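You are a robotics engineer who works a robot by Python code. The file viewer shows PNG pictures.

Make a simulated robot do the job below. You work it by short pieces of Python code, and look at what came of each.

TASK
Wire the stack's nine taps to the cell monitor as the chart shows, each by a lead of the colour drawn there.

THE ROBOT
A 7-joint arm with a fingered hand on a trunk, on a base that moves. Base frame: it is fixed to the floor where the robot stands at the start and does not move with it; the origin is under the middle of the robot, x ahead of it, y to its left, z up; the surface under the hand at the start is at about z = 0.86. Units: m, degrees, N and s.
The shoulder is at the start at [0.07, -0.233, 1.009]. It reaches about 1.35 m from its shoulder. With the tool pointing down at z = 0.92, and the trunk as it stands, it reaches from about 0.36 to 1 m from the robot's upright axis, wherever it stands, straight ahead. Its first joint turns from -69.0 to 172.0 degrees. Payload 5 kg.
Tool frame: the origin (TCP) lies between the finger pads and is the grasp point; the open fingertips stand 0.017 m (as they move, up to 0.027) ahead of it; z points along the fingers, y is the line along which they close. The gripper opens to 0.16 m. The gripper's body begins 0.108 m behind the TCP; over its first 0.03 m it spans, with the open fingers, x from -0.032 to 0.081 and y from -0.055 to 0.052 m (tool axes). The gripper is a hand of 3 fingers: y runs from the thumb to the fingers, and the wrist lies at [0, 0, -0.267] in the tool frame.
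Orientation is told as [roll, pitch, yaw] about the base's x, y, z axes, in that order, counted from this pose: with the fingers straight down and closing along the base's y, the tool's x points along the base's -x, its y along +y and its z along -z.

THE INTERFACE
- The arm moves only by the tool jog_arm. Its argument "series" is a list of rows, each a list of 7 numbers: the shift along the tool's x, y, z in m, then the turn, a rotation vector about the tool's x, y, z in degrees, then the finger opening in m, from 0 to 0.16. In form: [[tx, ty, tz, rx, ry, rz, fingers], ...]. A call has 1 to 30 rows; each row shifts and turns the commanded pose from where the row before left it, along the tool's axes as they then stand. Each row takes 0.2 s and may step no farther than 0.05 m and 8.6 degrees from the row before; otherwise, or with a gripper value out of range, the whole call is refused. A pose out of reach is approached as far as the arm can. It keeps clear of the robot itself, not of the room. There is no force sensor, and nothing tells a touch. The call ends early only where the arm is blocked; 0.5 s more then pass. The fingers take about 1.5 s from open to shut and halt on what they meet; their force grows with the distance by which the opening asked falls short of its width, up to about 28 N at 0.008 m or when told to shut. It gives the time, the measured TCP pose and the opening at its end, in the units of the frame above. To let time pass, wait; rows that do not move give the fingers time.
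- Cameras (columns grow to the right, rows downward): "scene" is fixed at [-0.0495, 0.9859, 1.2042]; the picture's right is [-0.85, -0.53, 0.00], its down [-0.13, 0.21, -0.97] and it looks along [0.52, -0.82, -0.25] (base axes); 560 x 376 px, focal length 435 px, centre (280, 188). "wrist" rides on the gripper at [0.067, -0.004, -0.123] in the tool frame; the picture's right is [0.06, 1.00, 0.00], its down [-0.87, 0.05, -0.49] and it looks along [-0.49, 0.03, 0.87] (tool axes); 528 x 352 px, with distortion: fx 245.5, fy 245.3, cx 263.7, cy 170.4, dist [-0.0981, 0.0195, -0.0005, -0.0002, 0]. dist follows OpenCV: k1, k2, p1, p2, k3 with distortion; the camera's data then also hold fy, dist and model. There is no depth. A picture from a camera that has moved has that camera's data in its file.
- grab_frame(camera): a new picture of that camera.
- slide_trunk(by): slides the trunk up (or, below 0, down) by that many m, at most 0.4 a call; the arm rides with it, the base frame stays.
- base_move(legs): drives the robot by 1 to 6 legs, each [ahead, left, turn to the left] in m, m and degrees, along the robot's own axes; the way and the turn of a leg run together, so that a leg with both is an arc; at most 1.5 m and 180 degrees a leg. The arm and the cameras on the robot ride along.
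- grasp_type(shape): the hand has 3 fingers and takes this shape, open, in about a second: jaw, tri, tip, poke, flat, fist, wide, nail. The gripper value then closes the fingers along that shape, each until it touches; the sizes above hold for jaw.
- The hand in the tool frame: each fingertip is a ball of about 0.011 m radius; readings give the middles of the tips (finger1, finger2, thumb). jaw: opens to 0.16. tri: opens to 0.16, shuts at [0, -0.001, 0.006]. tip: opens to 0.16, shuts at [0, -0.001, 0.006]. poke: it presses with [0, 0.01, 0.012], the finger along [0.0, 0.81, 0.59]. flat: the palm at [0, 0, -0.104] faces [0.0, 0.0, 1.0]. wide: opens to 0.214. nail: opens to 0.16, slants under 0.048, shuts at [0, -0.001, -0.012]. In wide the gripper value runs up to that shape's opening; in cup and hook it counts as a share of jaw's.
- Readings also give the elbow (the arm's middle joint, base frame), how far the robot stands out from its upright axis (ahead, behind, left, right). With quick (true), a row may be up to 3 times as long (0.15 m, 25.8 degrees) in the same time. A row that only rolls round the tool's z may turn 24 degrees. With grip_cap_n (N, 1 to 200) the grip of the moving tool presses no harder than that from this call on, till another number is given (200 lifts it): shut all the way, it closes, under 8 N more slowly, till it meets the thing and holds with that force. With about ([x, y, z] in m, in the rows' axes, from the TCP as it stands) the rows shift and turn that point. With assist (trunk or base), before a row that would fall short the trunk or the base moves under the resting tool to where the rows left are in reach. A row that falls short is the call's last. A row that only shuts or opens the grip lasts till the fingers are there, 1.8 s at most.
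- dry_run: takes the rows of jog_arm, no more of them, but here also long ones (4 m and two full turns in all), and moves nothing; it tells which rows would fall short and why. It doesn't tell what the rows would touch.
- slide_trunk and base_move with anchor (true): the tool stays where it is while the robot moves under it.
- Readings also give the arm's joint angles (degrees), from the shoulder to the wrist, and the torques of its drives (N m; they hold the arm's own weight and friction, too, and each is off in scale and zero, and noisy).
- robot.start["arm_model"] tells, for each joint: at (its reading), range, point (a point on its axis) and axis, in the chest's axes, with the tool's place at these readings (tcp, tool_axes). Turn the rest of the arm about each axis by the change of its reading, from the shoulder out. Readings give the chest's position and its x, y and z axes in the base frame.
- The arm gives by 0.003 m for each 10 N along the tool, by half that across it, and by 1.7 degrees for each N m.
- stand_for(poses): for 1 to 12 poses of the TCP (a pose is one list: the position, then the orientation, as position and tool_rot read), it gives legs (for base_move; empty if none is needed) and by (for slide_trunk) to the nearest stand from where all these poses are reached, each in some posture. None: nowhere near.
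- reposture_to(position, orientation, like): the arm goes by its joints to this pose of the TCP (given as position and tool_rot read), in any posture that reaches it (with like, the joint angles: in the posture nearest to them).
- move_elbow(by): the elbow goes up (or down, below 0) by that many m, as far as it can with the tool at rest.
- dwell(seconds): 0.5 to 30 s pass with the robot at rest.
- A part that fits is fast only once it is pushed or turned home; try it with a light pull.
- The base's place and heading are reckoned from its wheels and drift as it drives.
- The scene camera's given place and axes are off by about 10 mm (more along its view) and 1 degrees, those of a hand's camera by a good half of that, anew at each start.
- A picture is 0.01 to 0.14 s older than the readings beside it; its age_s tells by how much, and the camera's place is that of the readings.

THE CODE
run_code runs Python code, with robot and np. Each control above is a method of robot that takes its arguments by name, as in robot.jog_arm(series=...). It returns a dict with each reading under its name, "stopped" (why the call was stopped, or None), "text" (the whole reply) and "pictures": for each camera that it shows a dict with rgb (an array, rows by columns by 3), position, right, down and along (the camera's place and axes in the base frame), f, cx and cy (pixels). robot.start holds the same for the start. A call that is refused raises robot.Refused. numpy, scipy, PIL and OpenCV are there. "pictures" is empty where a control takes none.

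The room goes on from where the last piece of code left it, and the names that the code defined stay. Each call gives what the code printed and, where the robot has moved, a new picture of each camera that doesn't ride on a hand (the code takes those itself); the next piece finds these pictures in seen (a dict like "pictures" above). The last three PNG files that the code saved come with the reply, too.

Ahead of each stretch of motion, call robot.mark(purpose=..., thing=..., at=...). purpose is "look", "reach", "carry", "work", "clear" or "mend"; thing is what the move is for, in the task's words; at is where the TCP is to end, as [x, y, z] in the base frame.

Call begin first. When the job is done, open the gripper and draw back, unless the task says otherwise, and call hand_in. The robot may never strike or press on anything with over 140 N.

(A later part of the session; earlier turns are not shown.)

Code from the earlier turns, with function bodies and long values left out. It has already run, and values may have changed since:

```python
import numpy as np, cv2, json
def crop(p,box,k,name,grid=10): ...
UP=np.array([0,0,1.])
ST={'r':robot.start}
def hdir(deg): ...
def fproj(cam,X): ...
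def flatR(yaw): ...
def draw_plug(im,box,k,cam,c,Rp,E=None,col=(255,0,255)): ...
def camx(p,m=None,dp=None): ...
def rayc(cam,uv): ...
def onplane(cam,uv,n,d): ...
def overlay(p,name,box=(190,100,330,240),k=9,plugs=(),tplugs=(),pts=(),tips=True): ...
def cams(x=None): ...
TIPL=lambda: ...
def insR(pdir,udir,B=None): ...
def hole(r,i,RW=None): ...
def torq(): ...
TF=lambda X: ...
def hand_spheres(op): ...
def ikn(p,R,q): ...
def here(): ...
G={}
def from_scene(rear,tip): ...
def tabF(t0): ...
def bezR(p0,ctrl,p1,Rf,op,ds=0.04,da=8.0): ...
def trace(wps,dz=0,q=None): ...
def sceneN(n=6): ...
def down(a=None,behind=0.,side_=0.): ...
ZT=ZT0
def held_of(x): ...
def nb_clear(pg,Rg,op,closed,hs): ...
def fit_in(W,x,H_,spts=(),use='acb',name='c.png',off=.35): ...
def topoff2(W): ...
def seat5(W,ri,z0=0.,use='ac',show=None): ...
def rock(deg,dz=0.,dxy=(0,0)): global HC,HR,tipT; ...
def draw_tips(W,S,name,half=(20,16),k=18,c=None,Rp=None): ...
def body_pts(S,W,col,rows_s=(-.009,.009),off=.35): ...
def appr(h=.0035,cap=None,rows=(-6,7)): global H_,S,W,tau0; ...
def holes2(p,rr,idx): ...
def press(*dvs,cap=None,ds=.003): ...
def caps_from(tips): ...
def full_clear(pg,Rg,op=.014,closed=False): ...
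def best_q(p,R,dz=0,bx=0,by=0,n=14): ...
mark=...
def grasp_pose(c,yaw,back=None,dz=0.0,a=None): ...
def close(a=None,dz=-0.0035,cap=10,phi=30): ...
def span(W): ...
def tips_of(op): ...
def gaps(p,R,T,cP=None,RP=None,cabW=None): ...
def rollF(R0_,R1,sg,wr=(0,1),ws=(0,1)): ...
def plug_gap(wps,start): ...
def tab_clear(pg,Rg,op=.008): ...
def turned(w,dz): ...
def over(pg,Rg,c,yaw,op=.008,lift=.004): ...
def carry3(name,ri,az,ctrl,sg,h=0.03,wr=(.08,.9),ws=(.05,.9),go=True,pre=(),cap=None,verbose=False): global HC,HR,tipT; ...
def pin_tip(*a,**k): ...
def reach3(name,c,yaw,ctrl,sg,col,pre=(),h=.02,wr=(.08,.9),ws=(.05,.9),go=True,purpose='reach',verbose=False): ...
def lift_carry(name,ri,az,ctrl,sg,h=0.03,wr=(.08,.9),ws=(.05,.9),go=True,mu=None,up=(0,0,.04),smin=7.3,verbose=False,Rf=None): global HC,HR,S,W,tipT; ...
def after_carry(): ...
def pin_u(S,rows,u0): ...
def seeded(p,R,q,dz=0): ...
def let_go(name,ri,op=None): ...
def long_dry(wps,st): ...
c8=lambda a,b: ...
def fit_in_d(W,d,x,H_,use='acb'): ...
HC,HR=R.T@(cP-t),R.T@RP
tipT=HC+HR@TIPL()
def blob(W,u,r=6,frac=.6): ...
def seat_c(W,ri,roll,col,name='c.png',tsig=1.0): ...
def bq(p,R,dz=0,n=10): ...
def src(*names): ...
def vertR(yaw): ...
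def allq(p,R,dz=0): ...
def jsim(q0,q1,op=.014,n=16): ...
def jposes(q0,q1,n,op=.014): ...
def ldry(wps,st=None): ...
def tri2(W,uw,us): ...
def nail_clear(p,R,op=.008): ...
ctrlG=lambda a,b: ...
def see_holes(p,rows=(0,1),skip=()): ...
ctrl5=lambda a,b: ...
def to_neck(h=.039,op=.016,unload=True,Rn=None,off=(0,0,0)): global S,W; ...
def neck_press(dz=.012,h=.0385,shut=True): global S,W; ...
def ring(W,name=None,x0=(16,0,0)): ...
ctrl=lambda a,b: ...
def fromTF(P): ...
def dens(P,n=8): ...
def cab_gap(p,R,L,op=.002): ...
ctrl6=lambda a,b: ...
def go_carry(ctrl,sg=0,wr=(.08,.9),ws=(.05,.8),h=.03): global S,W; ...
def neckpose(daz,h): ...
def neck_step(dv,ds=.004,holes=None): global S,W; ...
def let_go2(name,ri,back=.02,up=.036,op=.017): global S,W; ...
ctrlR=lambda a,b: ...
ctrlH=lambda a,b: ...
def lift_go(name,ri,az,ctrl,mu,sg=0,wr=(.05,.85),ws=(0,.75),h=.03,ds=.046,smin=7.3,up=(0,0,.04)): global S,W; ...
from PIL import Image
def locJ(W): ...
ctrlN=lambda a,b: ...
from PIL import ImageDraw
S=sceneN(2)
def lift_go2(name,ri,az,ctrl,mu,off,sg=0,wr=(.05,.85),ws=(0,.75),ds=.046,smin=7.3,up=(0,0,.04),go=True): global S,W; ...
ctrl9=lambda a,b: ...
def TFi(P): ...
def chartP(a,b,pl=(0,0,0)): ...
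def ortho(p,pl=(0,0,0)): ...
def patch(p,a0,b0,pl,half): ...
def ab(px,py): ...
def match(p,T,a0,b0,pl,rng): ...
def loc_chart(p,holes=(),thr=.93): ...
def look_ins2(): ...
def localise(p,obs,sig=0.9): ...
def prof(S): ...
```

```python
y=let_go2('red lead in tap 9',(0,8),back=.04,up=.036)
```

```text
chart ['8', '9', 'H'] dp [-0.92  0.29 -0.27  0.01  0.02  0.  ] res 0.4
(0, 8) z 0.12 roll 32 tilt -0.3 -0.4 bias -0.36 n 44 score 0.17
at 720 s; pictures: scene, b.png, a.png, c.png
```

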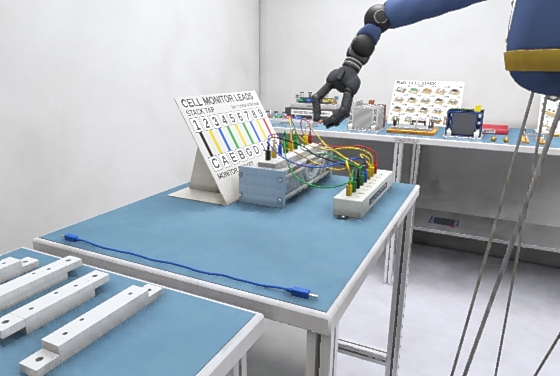

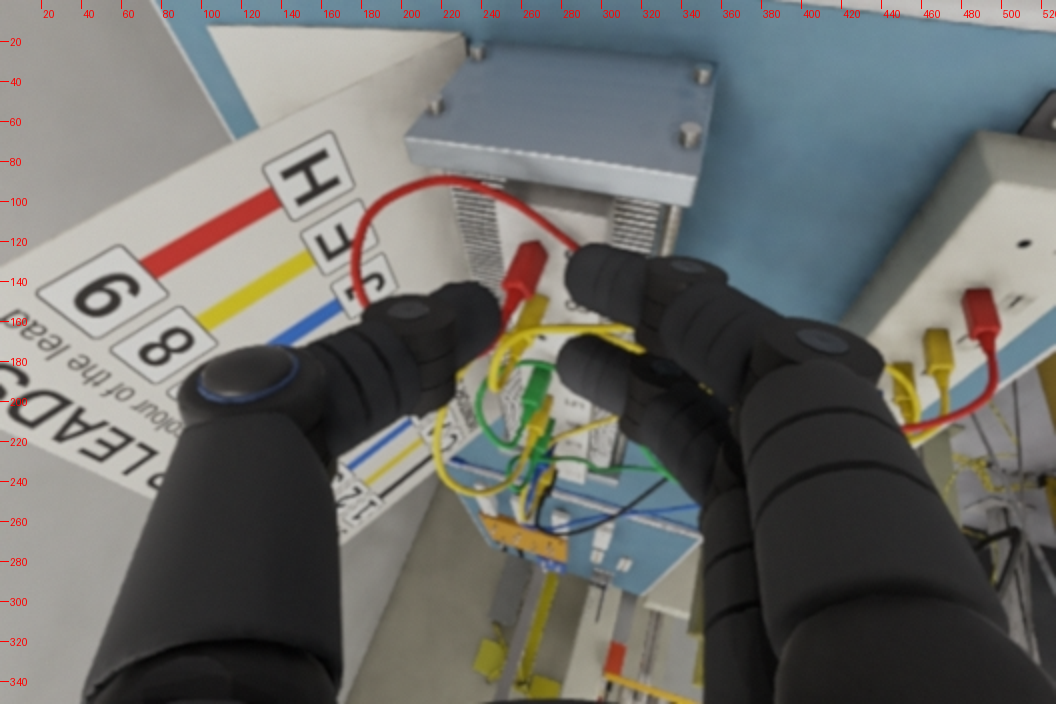

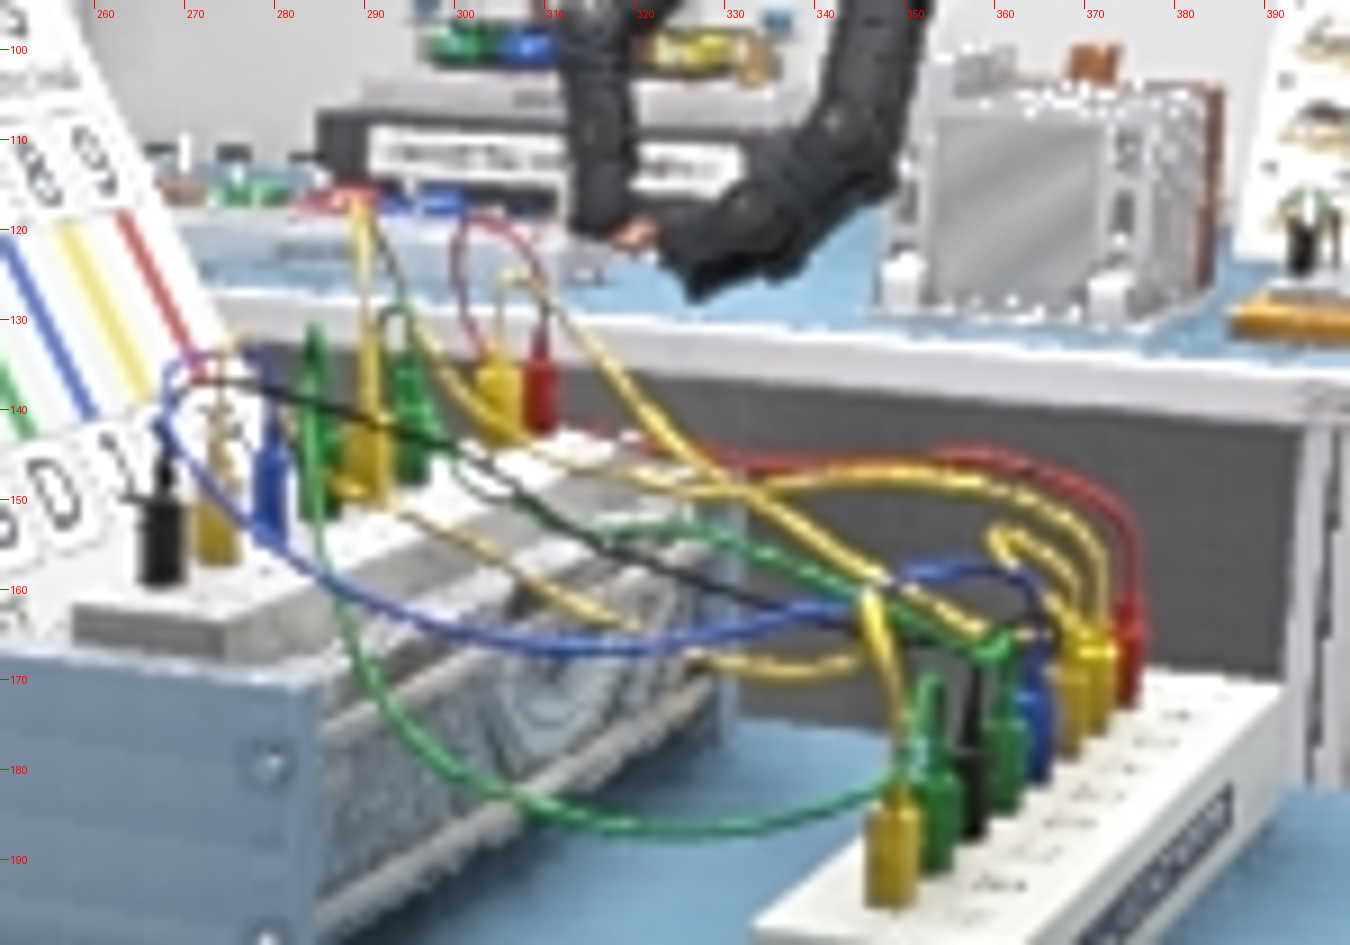

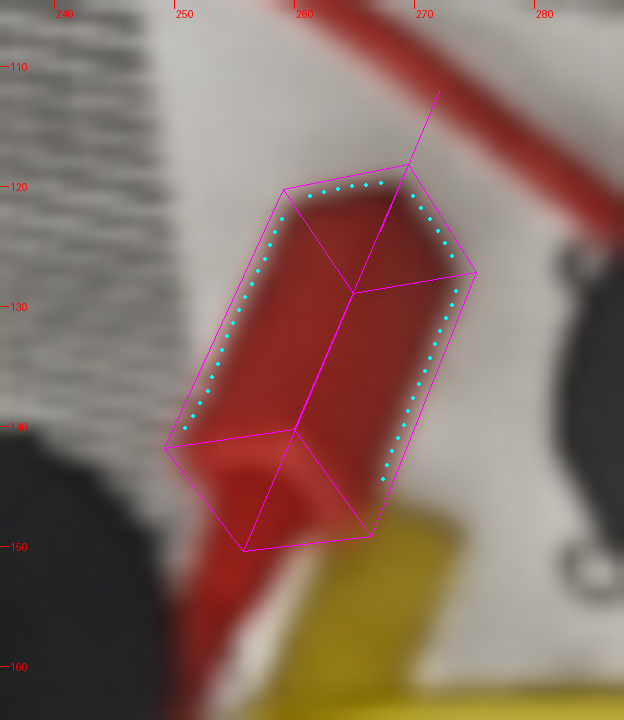

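```python
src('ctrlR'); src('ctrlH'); S=sceneN(6)
a=crop(S,(58,226,92,248),18,None,grid=5); b_=crop(S,(286,282,324,304),18,None,grid=5)
im=Image.new('RGB',(a.width+b_.width,a.height)); im.paste(a,(0,0)); im.paste(b_,(a.width,0)); im.save('a.png')
crop(S,(20,200,350,330),4,'b.png',grid=20); print(ST['r']['joint angles'],here()[0],ST['r']['trunk travel left (down, up)'])
```

```text
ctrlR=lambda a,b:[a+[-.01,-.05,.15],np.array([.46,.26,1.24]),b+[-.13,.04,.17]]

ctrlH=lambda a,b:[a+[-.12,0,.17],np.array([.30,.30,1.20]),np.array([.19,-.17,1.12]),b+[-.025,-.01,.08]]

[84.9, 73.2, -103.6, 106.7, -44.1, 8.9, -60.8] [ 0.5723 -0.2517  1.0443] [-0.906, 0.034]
at 720 s; pictures: a.png, b.png
```

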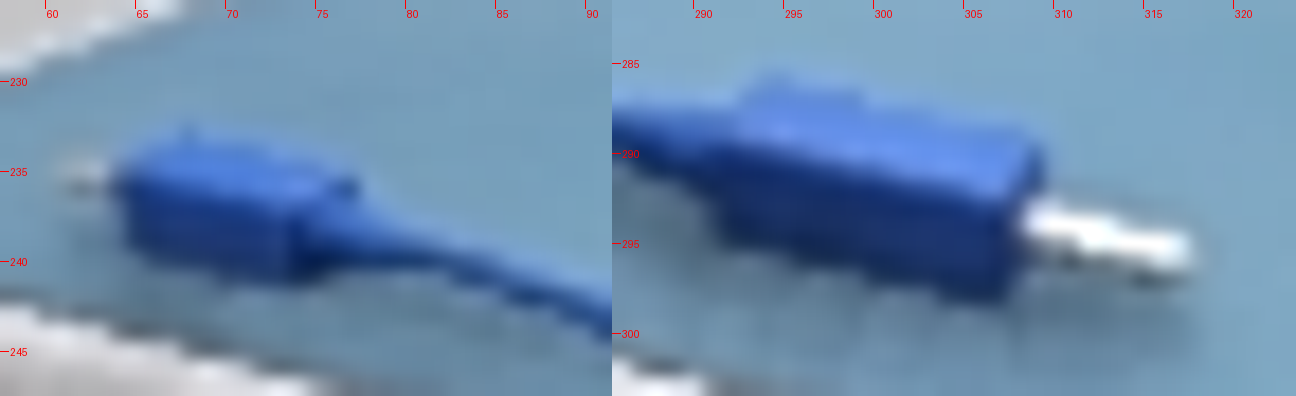

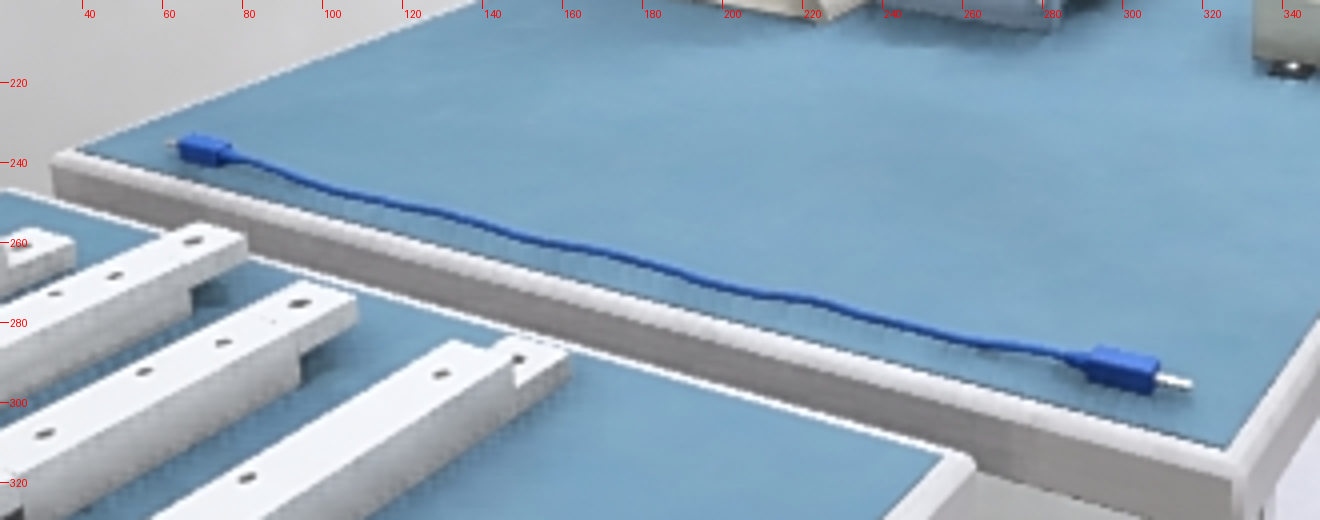

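```python
cB,yB=from_scene((75.3,238.3),(61.0,235.1)); cN,yN=from_scene((292.3,290.2),(317.5,295.3)); print(cB,yB,cN,yN,TF(cB),TF(cN))
box=np.array((58,226,92,248)); im=crop(S,tuple(box),24,None,grid=5); draw_plug(im,box,24,cams(),cB,flatR(yB),np.zeros((0,8))); im.save('a.png')
G['dyaw']=0
for sg in (-1,1):
    print('sg',sg); reach3('blue lead',cB,yB,ctrlR,sg,'B',wr=(.1,.85),ws=(.1,.85),go=False,verbose=(True))
```

```text
len 0.0403
len 0.0411
[0.737  0.5268 0.8663] 8.250364170790244 [0.2388 0.464  0.8663] -169.27839297573118 [[ 0.2282 -0.4223  0.8663]] [[-0.2739 -0.4168  0.8663]]
sg -1
{'stack': (0.073, 'f1'), 'mon': (0.183, 'f1P'), 'chart': (0.146, 'th'), 'table': (0.02, 'thP')} ik 0.0 [  75.  -19. -127.   63.  -36.  -58. -144.]
plug gap (0.058, 0) at grasp {'stack': 321, 'mon': 382, 'chart': 272, 'plugs': 353}
27 every row is in reach
[ 0.57 -0.25  1.06] [  85.   74. -101.  107.  -46.    9.  -60.] el [ 0.11 -0.61  1.48] 0.0
[ 0.56 -0.24  1.1 ] [ 86.  74. -99. 110. -49.   9. -58.] el [ 0.1  -0.61  1.49] 0.0
[ 0.56 -0.21  1.12] [ 87.  74. -97. 113. -51.   7. -54.] el [ 0.11 -0.61  1.49] 0.0
[ 0.55 -0.17  1.14] [ 86.  73. -95. 118. -51.   3. -56.] el [ 0.12 -0.61  1.49] 0.0
[ 0.55 -0.14  1.15] [ 86.  71. -94. 122. -50.  -3. -58.] el [ 0.13 -0.6   1.49] 0.0
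[ 0.54 -0.1   1.15] [ 86.  69. -93. 125. -50.  -8. -61.] el [ 0.15 -0.59  1.49] 0.0
[ 0.54 -0.06  1.16] [ 85.  66. -93. 128. -50. -14. -64.] el [ 0.18 -0.58  1.49] 0.0
[ 0.54 -0.02  1.16] [ 85.  62. -93. 130. -51. -20. -66.] el [ 0.21 -0.56  1.48] 0.0
[0.54 0.02 1.16] [ 85.  57. -93. 132. -52. -26. -69.] el [ 0.25 -0.54  1.48] 0.0
[0.54 0.06 1.16] [ 85.  52. -93. 132. -54. -32. -71.] el [ 0.29 -0.5   1.47] 0.0
[0.54 0.1  1.16] [ 85.  47. -94. 132. -56. -38. -73.] el [ 0.33 -0.47  1.47] 0.0
[0.54 0.14 1.16] [ 85.  41. -95. 132. -59. -43. -74.] el [ 0.37 -0.42  1.47] 0.0
[0.54 0.17 1.15] [ 86.  34. -97. 130. -62. -48. -75.] el [ 0.4  -0.37  1.47] 0.0
[0.54 0.21 1.15] [  87.   28. -100.  128.  -65.  -52.  -75.] el [ 0.43 -0.31  1.48] 0.0
[0.55 0.25 1.14] [  88.   21. -102.  125.  -68.  -55.  -75.] el [ 0.45 -0.25  1.48] 0.0
[0.55 0.29 1.13] [  89.   15. -105.  122.  -71.  -57.  -76.] el [ 0.47 -0.19  1.49] 0.0
[0.56 0.33 1.12] [  90.    9. -108.  118.  -72.  -59.  -78.] el [ 0.48 -0.13  1.5 ] 0.0
[0.57 0.36 1.1 ] [  91.    3. -111.  113.  -74.  -60.  -81.] el [ 0.48 -0.08  1.5 ] 0.0
[0.58 0.4  1.09] [  90.   -2. -113.  107.  -74.  -60.  -85.] el [ 0.48 -0.03  1.5 ] 0.0
[0.59 0.43 1.07] [  89.   -7. -115.  101.  -74.  -61.  -91.] el [0.47 0.02 1.49] 0.0
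[0.6  0.46 1.05] [  88.  -11. -117.   95.  -72.  -62. -100.] el [0.46 0.06 1.47] 0.0
[0.62 0.49 1.03] [  85.  -14. -119.   88.  -69.  -63. -110.] el [0.45 0.09 1.45] 0.0
[0.64 0.51 1.  ] [  83.  -16. -120.   82.  -63.  -64. -120.] el [0.44 0.11 1.43] 0.0
[0.66 0.53 0.97] [  81.  -18. -122.   76.  -55.  -63. -128.] el [0.44 0.12 1.41] 0.0
[0.68 0.54 0.94] [  79.  -19. -125.   71.  -47.  -60. -134.] el [0.43 0.13 1.39] 0.0
[0.71 0.54 0.91] [  77.  -19. -128.   66.  -40.  -58. -139.] el [0.42 0.13 1.37] 0.0
[0.72 0.53 0.9 ] [  76.  -19. -129.   63.  -37.  -57. -142.] el [0.42 0.13 1.36] 0.0
sg 1
{'stack': (0.073, 'f1'), 'mon': (0.139, 'elb'), 'chart': (0.146, 'th'), 'table': (0.02, 'thP')} ik 0.0358 [ 48.  -7. -94.  65.  27. -63. 122.]
plug gap (0.058, 0) at grasp {'stack': 321, 'mon': 382, 'chart': 272, 'plugs': 353}
35 would fall short: row 24 (row 24: joint 5, 7 at its end (1 is at the shoulder); short by 0.017 m and 6.0 degrees; another posture of the arm reaches the last pose; with assist the robot looks for a place from which the rows are in reach)
[ 0.57 -0.25  1.06] [  85.   74. -101.  107.  -46.    9.  -60.] el [ 0.11 -0.61  1.48] 0.0
[ 0.56 -0.24  1.1 ] [ 86.  74. -99. 110. -49.   9. -58.] el [ 0.1  -0.61  1.49] 0.0
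[ 0.56 -0.21  1.12] [ 87.  74. -97. 113. -51.   7. -54.] el [ 0.11 -0.61  1.49] 0.0
[ 0.55 -0.18  1.13] [ 86.  73. -95. 117. -51.   4. -43.] el [ 0.12 -0.61  1.49] 0.0
[ 0.55 -0.16  1.14] [ 85.  72. -93. 120. -51.   0. -32.] el [ 0.12 -0.61  1.49] 0.0
[ 0.55 -0.13  1.15] [ 84.  71. -92. 122. -51.  -4. -21.] el [ 0.14 -0.6   1.49] 0.0
[ 0.54 -0.1   1.15] [ 84.  69. -91. 125. -51.  -8. -10.] el [ 0.15 -0.59  1.48] 0.0
[ 0.54 -0.07  1.16] [ 83.  67. -90. 127. -51. -12.   1.] el [ 0.17 -0.59  1.48] 0.0
[ 0.54 -0.05  1.16] [ 82.  65. -89. 129. -52. -16.  12.] el [ 0.19 -0.57  1.47] 0.0
[ 0.54 -0.02  1.16] [ 82.  62. -88. 130. -53. -20.  24.] el [ 0.21 -0.56  1.47] 0.0
[0.54 0.01 1.16] [ 81.  59. -88. 131. -54. -25.  35.] el [ 0.24 -0.54  1.46] 0.0
[0.54 0.04 1.16] [ 81.  55. -88. 132. -55. -29.  46.] el [ 0.26 -0.52  1.46] 0.0
[0.54 0.06 1.16] [ 81.  52. -88. 132. -57. -33.  58.] el [ 0.29 -0.5   1.45] 0.0
[0.54 0.09 1.16] [ 81.  48. -89. 132. -59. -38.  70.] el [ 0.32 -0.47  1.45] 0.0
[0.54 0.12 1.16] [ 81.  44. -90. 132. -61. -42.  82.] el [ 0.34 -0.44  1.44] 0.0
[0.54 0.15 1.16] [ 81.  40. -91. 131. -63. -45.  94.] el [ 0.37 -0.41  1.44] 0.0
[0.54 0.17 1.15] [ 82.  35. -92. 130. -66. -49. 107.] el [ 0.39 -0.38  1.44] 0.0
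[0.54 0.2  1.15] [ 82.  31. -94. 129. -68. -52. 119.] el [ 0.42 -0.34  1.44] 0.0
[0.54 0.23 1.14] [ 83.  26. -95. 127. -70. -54. 132.] el [ 0.43 -0.3   1.44] 0.0
[0.55 0.25 1.14] [ 83.  22. -97. 125. -73. -57. 144.] el [ 0.45 -0.26  1.44] 0.0
[0.55 0.28 1.13] [ 83.  18. -98. 122. -76. -59. 156.] el [ 0.46 -0.22  1.44] 0.0
[0.56 0.31 1.12] [ 82.  14. -98. 119. -78. -61. 167.] el [ 0.47 -0.18  1.43] 0.0
[0.56 0.33 1.11] [ 76.  11. -93. 116. -84. -66. 172.] el [ 0.46 -0.16  1.37] 0.0122
[0.57 0.36 1.1 ] [ 66.   9. -83. 111. -84. -73. 172.] el [ 0.43 -0.13  1.29] 0.0309
[0.57 0.38 1.09] [ 47.   6. -64. 108. -84. -87. 156.] el [ 0.34 -0.1   1.14] 0.0004
[0.58 0.41 1.08] [ 53.   7. -75. 107. -65. -86. 155.] el [ 0.37 -0.12  1.18] 0.0
[0.59 0.43 1.07] [ 57.   7. -82. 104. -49. -85. 156.] el [ 0.39 -0.11  1.21] 0.0
[0.6  0.45 1.06] [ 60.   5. -88. 101. -36. -85. 156.] el [ 0.41 -0.1   1.23] 0.0
[0.61 0.47 1.04] [ 61.   4. -94.  97. -23. -84. 157.] el [ 0.41 -0.08  1.24] 0.0
[0.62 0.49 1.02] [ 62.   1. -98.  93. -10. -83. 157.] el [ 0.42 -0.06  1.25] 0.0
[0.64 0.51 1.  ] [  62.   -1. -101.   88.   -0.  -81.  155.] el [ 0.41 -0.03  1.24] 0.0
[0.66 0.53 0.97] [  60.   -3. -102.   81.    6.  -78.  150.] el [ 0.4  -0.01  1.23] 0.0
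[0.68 0.54 0.94] [  58.   -5. -102.   75.   10.  -73.  146.] el [0.39 0.01 1.21] 0.0
[0.71 0.54 0.91] [  56.   -6. -101.   69.   14.  -68.  141.] el [0.37 0.02 1.19] 0.0
[0.72 0.53 0.9 ] [  54.   -7. -100.   66.   17.  -65.  137.] el [0.36 0.02 1.18] 0.0
at 720 s; pictures: scene, a.png
```

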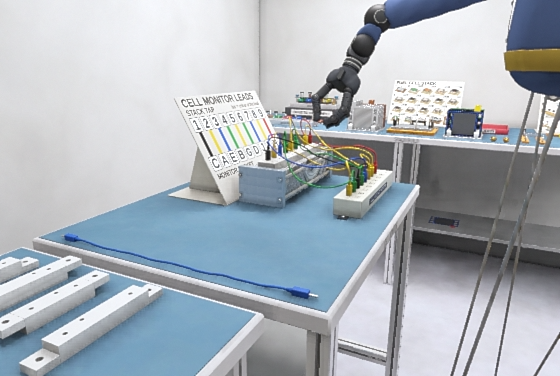

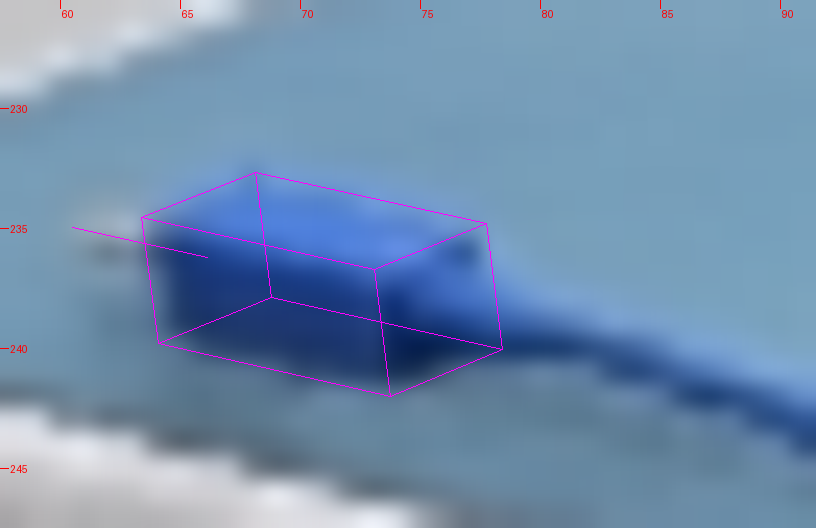

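```python
for z in (.86,.89): print(z,onplane(cams(),[(80,260),(107,276),(160,290),(25,247),(258,312),(35,238),(328,312)],UP,z).round(3).tolist())
def bezP(P,n=200):
    from math import comb
    P=np.array(P,float); m=len(P)-1; s=np.linspace(0,1,n); return sum(comb(m,i)*(s**i*(1-s)**(m-i))[:,None]*P[i] for i in range(m+1))
def simtail(path_,tail,L=.45,N=40):
    # quasi-static chain: hanging part a catenary-like L shape, lying part follows the leader
    X=np.linspace(path_[0],np.r_[tail[:2],ZT],N+1); X[1:,2]=ZT; l=L/N; tr=[]
    for p in path_:
        for it in range(25):
            X[0]=p; air=X[1:,2]>ZT+1e-4; X[1:,2]-=.0012; X[1:,2]=np.maximum(X[1:,2],ZT); X0=X.copy()
            for k in range(6):
                for par in (0,1):
                    i=np.arange(par,N,2); d=X[i+1]-X[i]; n=np.linalg.norm(d,axis=1,keepdims=True); c=d/n*np.maximum(n-l,-.0*l)
                    w=np.where(X[:,2]>ZT+1e-4,1.,.25); w[0]=0; w[-1]=.08; X[i]+=c*(w[i]/(w[i]+w[i+1]))[:,None]; X[i+1]-=c*(w[i+1]/(w[i]+w[i+1]))[:,None]
                X[1:,2]=np.maximum(X[1:,2],ZT)
        tr.append(X[-1].copy())
    return X,np.array(tr)
pg,Rg=grasp_pose(cB,yB); azJ=-60; Ri=insR(HR[:,0],hdir(azJ)); pS=hole(1,8)+[0,0,.03]-Ri@tipT; a=pg+[0,0,.04]
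C_={'H':ctrlH,'J1':lambda a,b:[a+[-.14,-.02,.15],np.array([.24,.32,1.16]),np.array([.15,-.05,1.08]),np.array([.20,-.22,1.08]),b+[-.02,-.005,.08]],
 'J2':lambda a,b:[a+[-.16,-.02,.15],np.array([.16,.34,1.14]),np.array([.15,-.05,1.05]),np.array([.18,-.22,1.08]),b+[-.02,-.005,.08]]}
import matplotlib; 
```

```text
0.86 [[0.638, 0.574, 0.86], [0.543, 0.587, 0.86], [0.433, 0.571, 0.86], [0.78, 0.597, 0.86], [0.266, 0.539, 0.86], [0.809, 0.561, 0.86], [0.181, 0.483, 0.86]]
0.89 [[0.577, 0.61, 0.89], [0.491, 0.622, 0.89], [0.39, 0.608, 0.89], [0.707, 0.631, 0.89], [0.238, 0.578, 0.89], [0.733, 0.598, 0.89], [0.16, 0.528, 0.89]]
Traceback (most recent call last):
  File "code543", line 21, in <module>
    import matplotlib;
    ^^^^^^^^^^^^^^^^^
ModuleNotFoundError: No module named 'matplotlib'
at 720 s; pictures: none, as the robot has not moved
```

```python
def topview(items,name='a.png',k=1000):
    im=Image.new('RGB',(1000,760),'white'); d=ImageDraw.Draw(im); px=lambda T:[(500+p[1]*k,760-(p[0]+.4)*k) for p in np.atleast_2d(T)]
    for x0,y0,x1,y1 in ((-.335,-.46,.3,.38),(-.26,-.028,-.191,.325),(-.066,-.042,.065,.33)): d.line(px([[x0,y0],[x1,y0],[x1,y1],[x0,y1],[x0,y0]]),fill='gray')
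    for P,c in items: d.line(px(TF(P)),fill=c,width=2)
    im.save(name)
its=[]
for (k,c),col in zip(C_.items(),('red','green','blue')):
    P=bezP([a,*c(a,pS),pS],120); X,tr=simtail(np.r_[[pg],P],cN-hdir(yN)*.02); its+=[(P,col),(X,col),(tr,'black')]; d=X[-1]-X[-4]
    print(k,'tail',X[-1].round(3),TF(X[-1]).round(3),'heading',np.degrees(np.arctan2(d[1],d[0])).round(),'len',np.linalg.norm(np.diff(X,axis=0),axis=1).sum().round(3),'min xT',TF(P)[:,0].min().round(3))
topview(its)
```

```text
H tail [0.342 0.199 0.861] [[-0.202 -0.142  0.861]] heading 90.0 len 0.487 min xT -0.269
J1 tail [0.309 0.187 0.861] [[-0.236 -0.134  0.861]] heading 91.0 len 0.483 min xT -0.327
J2 tail [0.301 0.191 0.861] [[-0.243 -0.139  0.861]] heading 92.0 len 0.486 min xT -0.344
at 720 s; pictures: a.png
```

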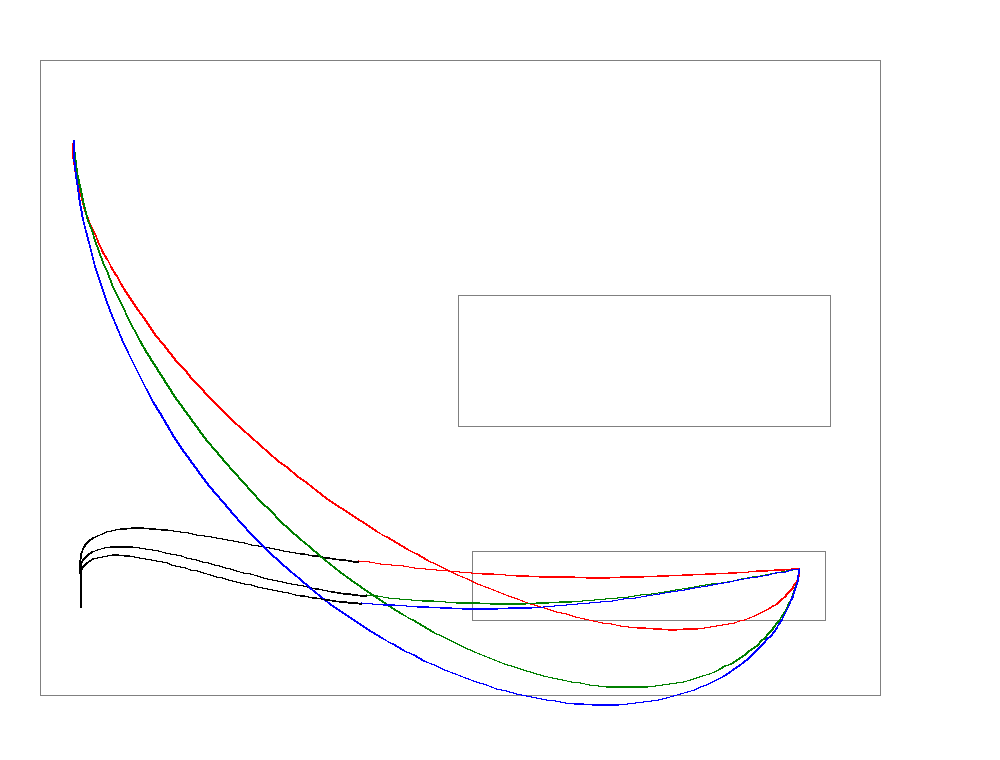

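```python
C_={'J2':C_['J2'],'J3':lambda a,b:[a+[-.24,-.04,.12],np.array([.14,.40,1.07]),np.array([.15,-.03,1.03]),np.array([.19,-.22,1.09]),b+[-.02,-.005,.08]],
 'J4':lambda a,b:[a+[-.28,-.04,.12],np.array([.10,.46,1.05]),np.array([.15,-.03,1.02]),np.array([.21,-.22,1.09]),b+[-.02,-.005,.08]]}
its=[]; qg,e_,_=ikn(pg,Rg,np.radians([75,-19,-127,63,-36,-58,-144.]))
for (k,c),col in zip(C_.items(),('red','green','blue')):
    P=bezP([a,*c(a,pS),pS],120); X,tr=simtail(np.r_[[pg],P],cN-hdir(yN)*.02); its+=[(P,col),(X,col),(tr,'black')]; d=X[-1]-X[-4]
    wps=bezR(a,c(a,pS),pS,rollF(Rg,Ri,0,(.05,.7),(0,.5)),0.0,da=8.4,ds=.0485)
    print(k,len(wps),'tail',X[-1].round(3),TF(X[-1]).round(3),'heading',np.degrees(np.arctan2(d[1],d[0])).round(),'min xT',TF(P)[:,0].min().round(3))
    if k!='J2': trace(wps[::2],q=qg)
topview(its)
```

```text
J2 26 tail [0.301 0.191 0.861] [[-0.243 -0.139  0.861]] heading 92.0 min xT -0.344
J3 26 tail [0.294 0.189 0.861] [[-0.25  -0.138  0.861]] heading 93.0 min xT -0.346
[0.71 0.53 0.93] [  78.  -15. -123.   70.  -39.  -58. -145.] el [0.44 0.1  1.38] 0.0
[0.62 0.51 0.96] [  78.   -7. -112.   86.  -48.  -56. -138.] el [0.46 0.02 1.38] 0.0
[0.54 0.48 0.99] [  74.    1. -100.   98.  -60.  -52. -126.] el [ 0.46 -0.05  1.35] 0.0
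[0.45 0.44 1.01] [  71.    7.  -94.  109.  -69.  -44. -112.] el [ 0.45 -0.11  1.33] 0.0
[0.38 0.38 1.02] [  70.   13.  -91.  118.  -71.  -33. -100.] el [ 0.44 -0.17  1.32] 0.0
[0.32 0.31 1.04] [ 70.  22. -89. 125. -69. -20. -91.] el [ 0.42 -0.26  1.33] 0.0
[0.27 0.23 1.04] [ 69.  32. -88. 129. -67.  -6. -87.] el [ 0.38 -0.35  1.33] 0.0
[0.24 0.15 1.05] [ 69.  43. -89. 137. -66.  -5. -79.] el [ 0.33 -0.44  1.35] 0.0
[0.22 0.05 1.05] [ 69.  55. -89. 141. -65.  -1. -77.] el [ 0.24 -0.52  1.38] 0.0
[ 0.22 -0.04  1.06] [ 70.  68. -89. 140. -65.   5. -83.] el [ 0.15 -0.59  1.42] 0.0
[ 0.25 -0.13  1.05] [ 71.  76. -89. 134. -68.  12. -96.] el [ 0.08 -0.62  1.45] 0.0
[ 0.3  -0.21  1.04] [  72.   77.  -89.  123.  -71.   17. -107.] el [ 0.07 -0.62  1.46] 0.0
[ 0.37 -0.24  0.99] [  71.   72.  -91.  110.  -71.   18. -116.] el [ 0.12 -0.6   1.44] 0.0
J4 26 tail [0.293 0.192 0.861] [[-0.251 -0.14   0.861]] heading 94.0 min xT -0.348
[0.71 0.53 0.93] [  77.  -15. -123.   69.  -39.  -58. -145.] el [0.44 0.1  1.38] 0.0
[0.62 0.51 0.96] [  77.   -7. -112.   85.  -49.  -56. -138.] el [0.46 0.02 1.38] 0.0
[0.53 0.49 0.98] [  73.   -1. -100.   97.  -61.  -53. -125.] el [ 0.45 -0.04  1.34] 0.0
[0.44 0.46 1.  ] [  69.    4.  -93.  108.  -70.  -46. -110.] el [ 0.45 -0.09  1.31] 0.0
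[0.36 0.4  1.02] [ 69.  10. -91. 117. -72. -35. -98.] el [ 0.44 -0.15  1.31] 0.0
[0.3  0.33 1.03] [ 68.  19. -89. 125. -70. -23. -89.] el [ 0.42 -0.23  1.31] 0.0
[0.25 0.25 1.04] [ 67.  30. -88. 130. -68.  -9. -85.] el [ 0.39 -0.33  1.31] 0.0
[0.22 0.16 1.04] [ 67.  41. -89. 137. -66.  -7. -78.] el [ 0.33 -0.42  1.34] 0.0
[0.21 0.06 1.05] [ 67.  54. -89. 141. -65.  -3. -76.] el [ 0.25 -0.51  1.37] 0.0
[ 0.22 -0.03  1.05] [ 68.  66. -89. 140. -65.   4. -83.] el [ 0.16 -0.58  1.41] 0.0
[ 0.25 -0.12  1.05] [ 70.  75. -89. 134. -67.  11. -95.] el [ 0.09 -0.61  1.45] 0.0
[ 0.3  -0.2   1.04] [  71.   77.  -89.  123.  -71.   16. -107.] el [ 0.07 -0.62  1.46] 0.0
[ 0.37 -0.24  1.  ] [  71.   72.  -91.  110.  -71.   18. -116.] el [ 0.11 -0.6   1.44] 0.0
at 720 s; pictures: a.png
```

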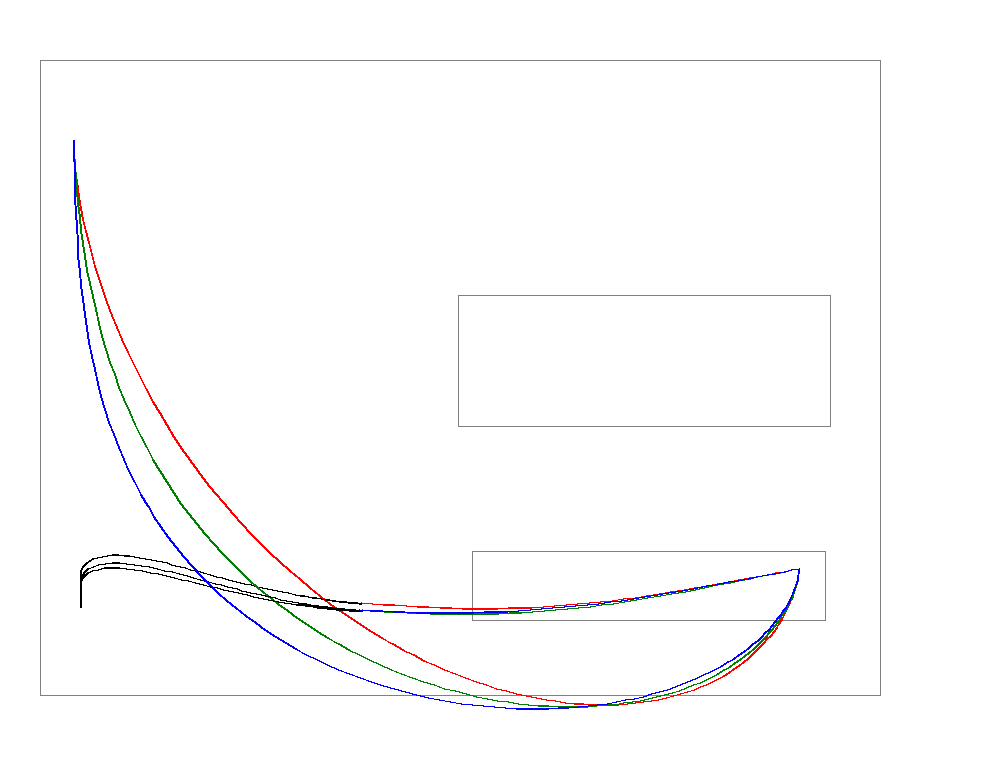

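```python
ctrlJ=lambda a,b:[a+[-.24,-.04,.12],np.array([.16,.40,1.07]),np.array([.175,-.03,1.035]),np.array([.205,-.22,1.09]),b+[-.02,-.005,.08]]
W=reach3('blue lead (far plug)',cB,yB,ctrlR,-1,'B',wr=(.1,.85),ws=(.1,.85))
```

```text
{'stack': (0.073, 'f1'), 'mon': (0.183, 'f1P'), 'chart': (0.146, 'th'), 'table': (0.02, 'thP')} ik 0.0 [  75.  -19. -127.   63.  -36.  -58. -144.]
plug gap (0.058, 0) at grasp {'stack': 321, 'mon': 382, 'chart': 272, 'plugs': 353}
27 every row is in reach
t 726.3 stop None p [0.7137, 0.5387, 0.9011] rot [44.0, 48.0, -119.3] op 0.0125 q [75.3, -17.7, -126.1, 65.2, -35.8, -60.0, -144.8]
plug [0.7353 0.5264 0.8663] 6.9 51 rms 0.39 tip None
at 726 s; pictures: scene, b.png, a.png
```

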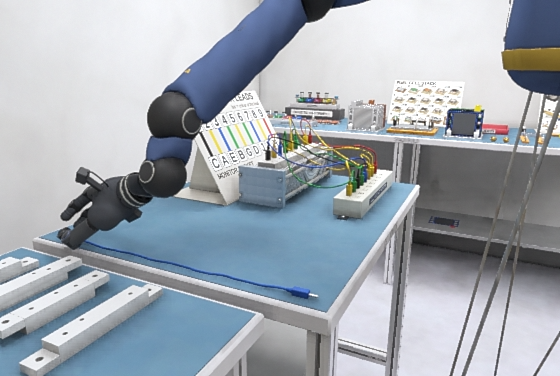

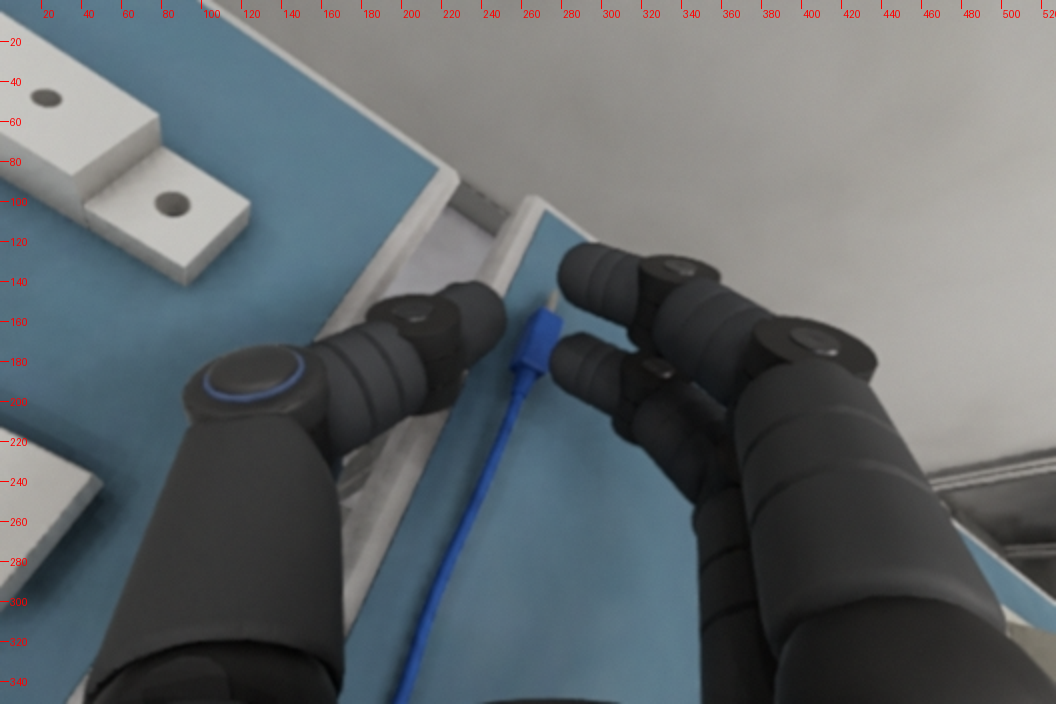

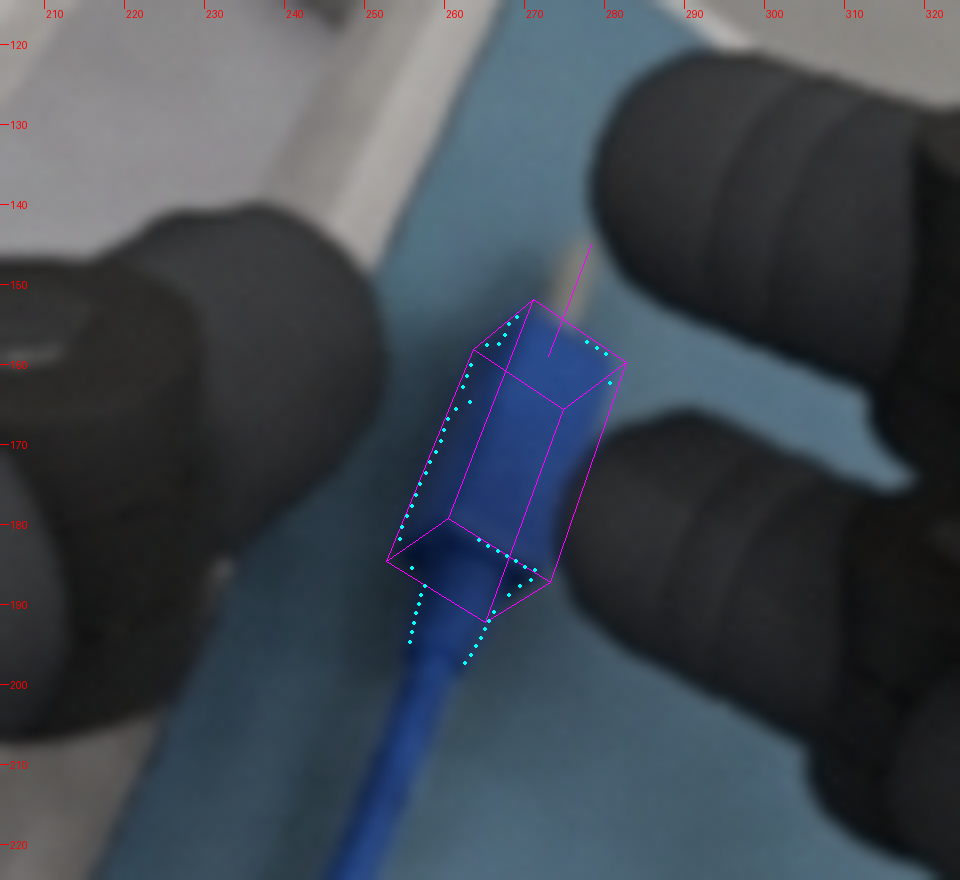

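```python
C=camx(W)
for z in (.86,.875,.89): print(z,onplane(C,[(50,240),(5,300),(92,135),(124,101),(228,88),(165,170),(40,345)],UP,z).round(3).tolist())
for uv,sp in (((50,240),(80,260)),((228,88),(25,247))):
    d=np.ravel(rayc(C,np.array(uv,float))); X=C[0]+np.linspace(.05,.45,800)[:,None]*d/np.linalg.norm(d); e_=np.linalg.norm(fproj(cams(),X)-sp,axis=1); print(X[e_.argmin()].round(3),e_.min().round(1))
pg,Rg=grasp_pose(G['c'],G['yaw']); H2=hand_spheres(.014); print(np.c_[pg+H2[:4,:3]@Rg.T,H2[:4,3]].round(3)); print((pg+H2[12:15,:3]@Rg.T).round(3))
```

```text
0.86 [[0.624, 0.604, 0.86], [0.596, 0.6, 0.86], [0.679, 0.63, 0.86], [0.711, 0.635, 0.86], [0.785, 0.592, 0.86], [0.689, 0.585, 0.86], [0.588, 0.576, 0.86]]
0.875 [[0.623, 0.6, 0.875], [0.598, 0.596, 0.875], [0.673, 0.624, 0.875], [0.702, 0.628, 0.875], [0.769, 0.59, 0.875], [0.683, 0.583, 0.875], [0.592, 0.575, 0.875]]
0.89 [[0.623, 0.597, 0.89], [0.601, 0.593, 0.89], [0.668, 0.617, 0.89], [0.693, 0.621, 0.89], [0.752, 0.587, 0.89], [0.676, 0.581, 0.89], [0.595, 0.575, 0.89]]
[0.623 0.6   0.876] 9.8
[0.788 0.593 0.857] 0.3
[[0.724 0.546 0.866 0.012]
 [0.699 0.552 0.873 0.015]
 [0.66  0.567 0.879 0.018]
 [0.638 0.555 0.898 0.016]]
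[[0.626 0.499 0.947]
 [0.61  0.535 0.927]
 [0.596 0.514 0.949]]
at 726 s; pictures: none, as the robot has not moved
```

```python
G['yaw']+=0.8; down()
```

```text
plug [0.7373 0.5277 0.8663] 7.4 55 rms 0.43 tip None
err (p,s,u) [-0.7 -2.1  0.7] F 3.8
at 728 s; pictures: scene, a.png
```

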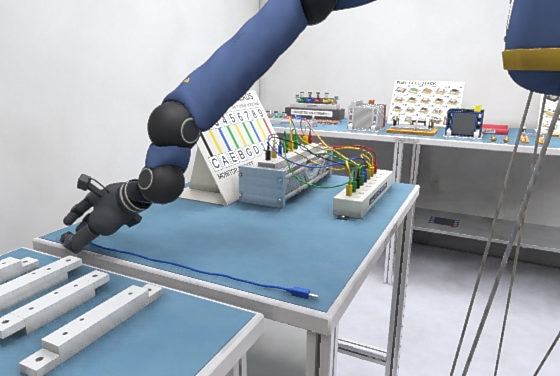

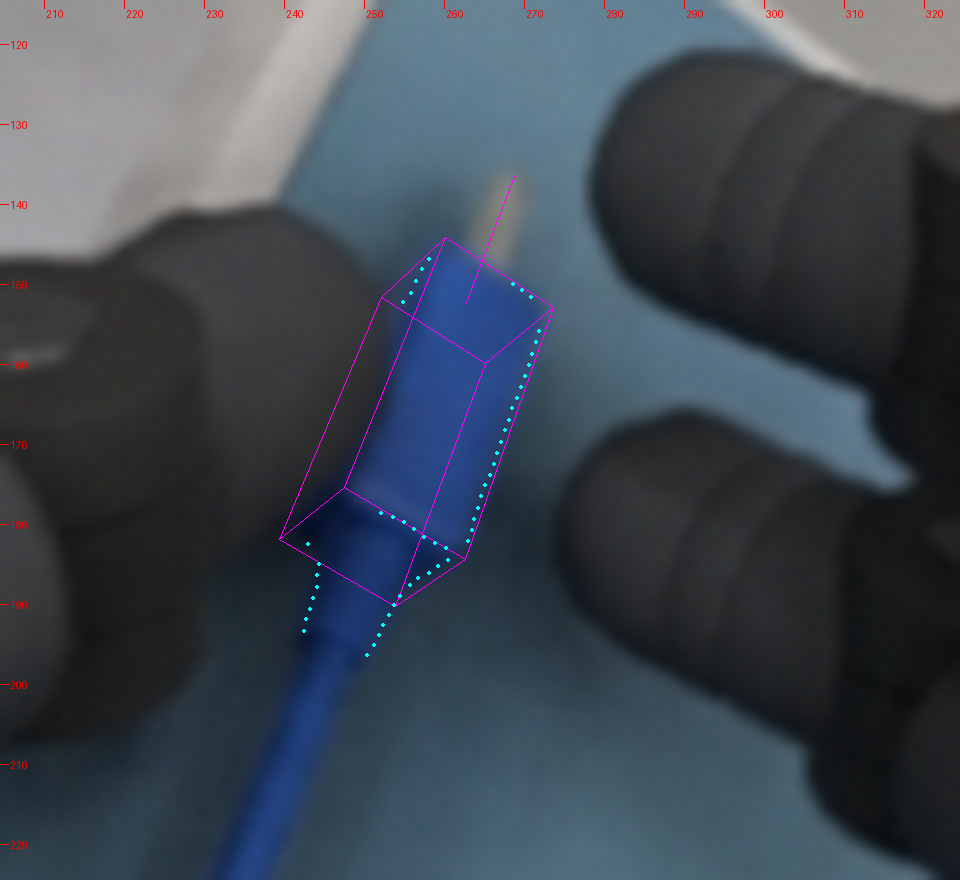

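```python
G['yaw']+=0.5; close(phi=32); print(span(G['Wc'])); overlay(G['Wc'],'a.png',box=(205,115,325,225),k=8,tips=False)
mu=np.array([1.3,1.3,-4,-4,-2,-0.5])
wps=lift_go2('blue lead to socket J',(1,8),-60,ctrlJ,mu,[0,0,.03],sg=0,wr=(.05,.7),ws=(0,.5),ds=.0485,go=False); trace(wps[::2]+wps[-1:])
```

```text
closed 0.0079 [ 0.0156  0.0083  0.0038 -0.0153  0.0147  0.0057  0.0009 -0.0115  0.0014] gap 31.1 F 27.2 h f1 f2 th [32.3 11.2 13.4] unmoved plug (p,s,u) [  8.3  -4.2 -13. ]
tips from the plug [[3.4, 5.3, 26.6], [-5.8, -16.4, 5.5], [-9.7, 14.4, 7.7]]
([265.59, 275.18], 9.59)
26 every row is in reach
{'stack': (0.108, 'cam'), 'mon': (0.043, 'f1'), 'chart': (0.247, 'cam'), 'table': (0.059, 'thP')} ik 0.0 [  71.   71.  -95.  106.  -67.   21. -120.]
plug gap (0.035, 25)
[0.71 0.53 0.93] [  78.  -15. -124.   71.  -38.  -58. -144.] el [0.44 0.1  1.38] 0.0
[0.62 0.51 0.96] [  79.   -6. -113.   87.  -46.  -56. -138.] el [0.46 0.02 1.39] 0.0
[0.54 0.48 0.99] [  75.    2. -103.   99.  -56.  -52. -127.] el [ 0.46 -0.06  1.36] 0.0
[0.46 0.44 1.01] [  72.    9.  -95.  110.  -63.  -44. -115.] el [ 0.45 -0.12  1.34] 0.0
[0.39 0.38 1.03] [  71.   16.  -92.  119.  -66.  -33. -104.] el [ 0.44 -0.19  1.33] 0.0
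[0.33 0.31 1.04] [ 70.  25. -89. 125. -65. -20. -96.] el [ 0.41 -0.27  1.33] 0.0
[0.28 0.23 1.05] [ 68.  34. -88. 129. -64.  -5. -92.] el [ 0.37 -0.36  1.34] 0.0
[0.25 0.15 1.05] [ 68.  45. -88. 135. -63.  -3. -85.] el [ 0.31 -0.45  1.36] 0.0
[0.24 0.06 1.06] [ 68.  58. -88. 138. -63.   1. -82.] el [ 0.23 -0.53  1.39] 0.0
[ 0.24 -0.04  1.06] [ 68.  69. -88. 137. -63.   7. -87.] el [ 0.14 -0.58  1.43] 0.0
[ 0.26 -0.13  1.06] [ 69.  77. -88. 131. -66.  14. -99.] el [ 0.07 -0.61  1.46] 0.0
[ 0.31 -0.21  1.04] [  70.   78.  -89.  121.  -69.   19. -111.] el [ 0.06 -0.61  1.46] 0.0
[ 0.38 -0.24  0.99] [  69.   73.  -91.  108.  -70.   21. -119.] el [ 0.11 -0.6   1.44] 0.0
[ 0.39 -0.24  0.97] [  69.   71.  -92.  106.  -69.   20. -120.] el [ 0.12 -0.59  1.44] 0.0
at 729 s; pictures: scene, a.png
```

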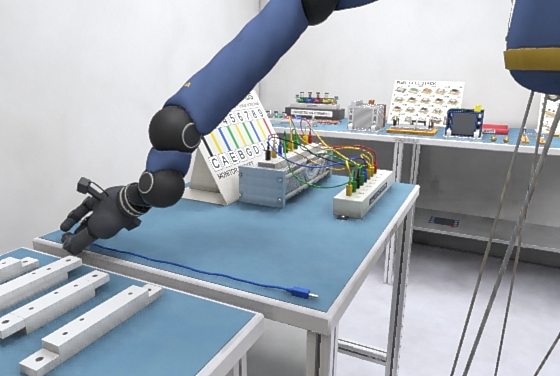

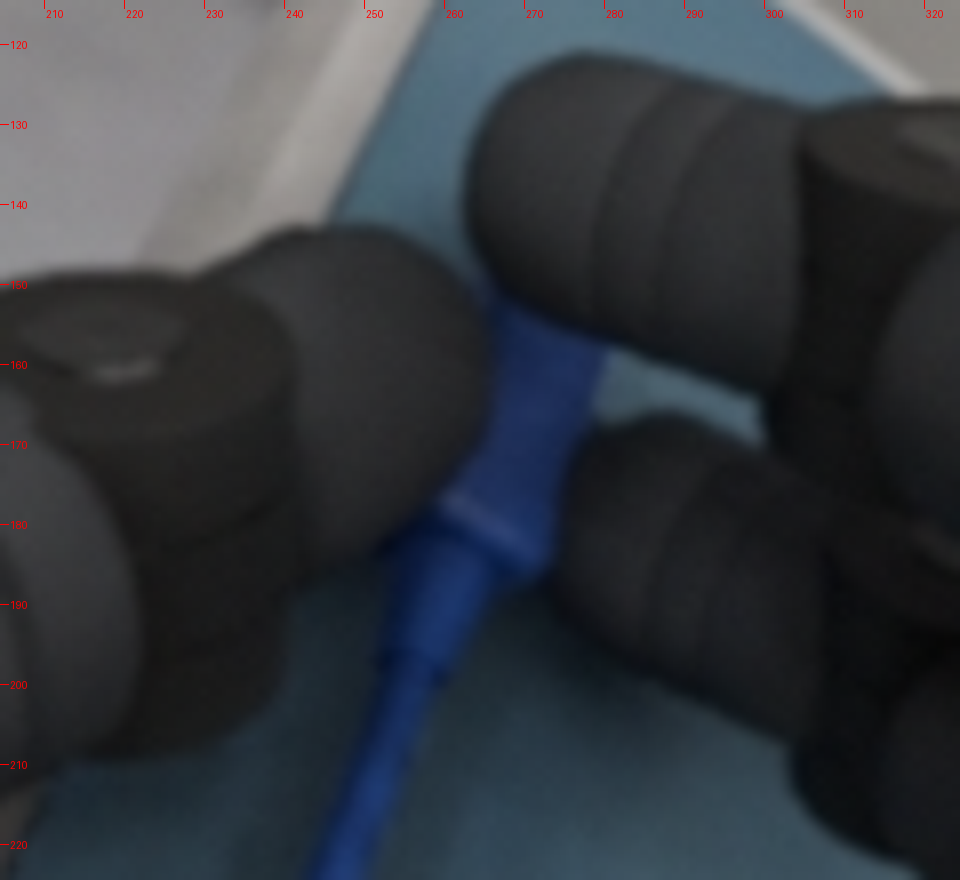

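```python
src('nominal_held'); c_,R_=held_of(mu); print((c_*1e3).round(1),R_[:,0].round(3),((c_+R_@TIPL())*1e3).round(1))
```

```text
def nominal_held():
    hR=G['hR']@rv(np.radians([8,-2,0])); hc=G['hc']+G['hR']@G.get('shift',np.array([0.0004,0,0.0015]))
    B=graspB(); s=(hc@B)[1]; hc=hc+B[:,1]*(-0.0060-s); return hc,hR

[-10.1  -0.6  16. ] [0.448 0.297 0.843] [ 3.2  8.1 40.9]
at 729 s; pictures: none, as the robot has not moved
```

```python
mu=np.array([1.3,1.0,-1.8,-4,-3,-0.5])
r=lift_go2('blue lead to socket J',(1,8),-60,ctrlJ,mu,[0,0,.03],sg=0,wr=(.05,.7),ws=(0,.5),ds=.0485)
```

```text
26 every row is in reach
{'stack': (0.106, 'cam'), 'mon': (0.043, 'f1'), 'chart': (0.246, 'cam'), 'table': (0.059, 'thP')} ik 0.0 [  71.   71.  -95.  105.  -67.   22. -120.]
plug gap (0.034, 25)
lifted ([262.58, 272.96], 10.38) 0.0058
t 736.4 stop None p [0.3852, -0.2395, 0.9681] rot [-20.3, -27.5, 157.1] op 0.0026 q [68.5, 71.1, -91.6, 106.0, -68.2, 20.7, -119.4]
[ 0.0149  0.0082  0.0051 -0.015   0.0136  0.007   0.0001 -0.012   0.0034]
span ([264.86, 271.28], 6.42)
holes [(1, 8)] dp [ 0.71  0.24 -0.56 -0.   -0.01 -0.  ] res 0.1
scene tip [377.28 162.26] root [377.67 156.97]
at 737 s; pictures: scene, a.png, b.png, c.png
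```

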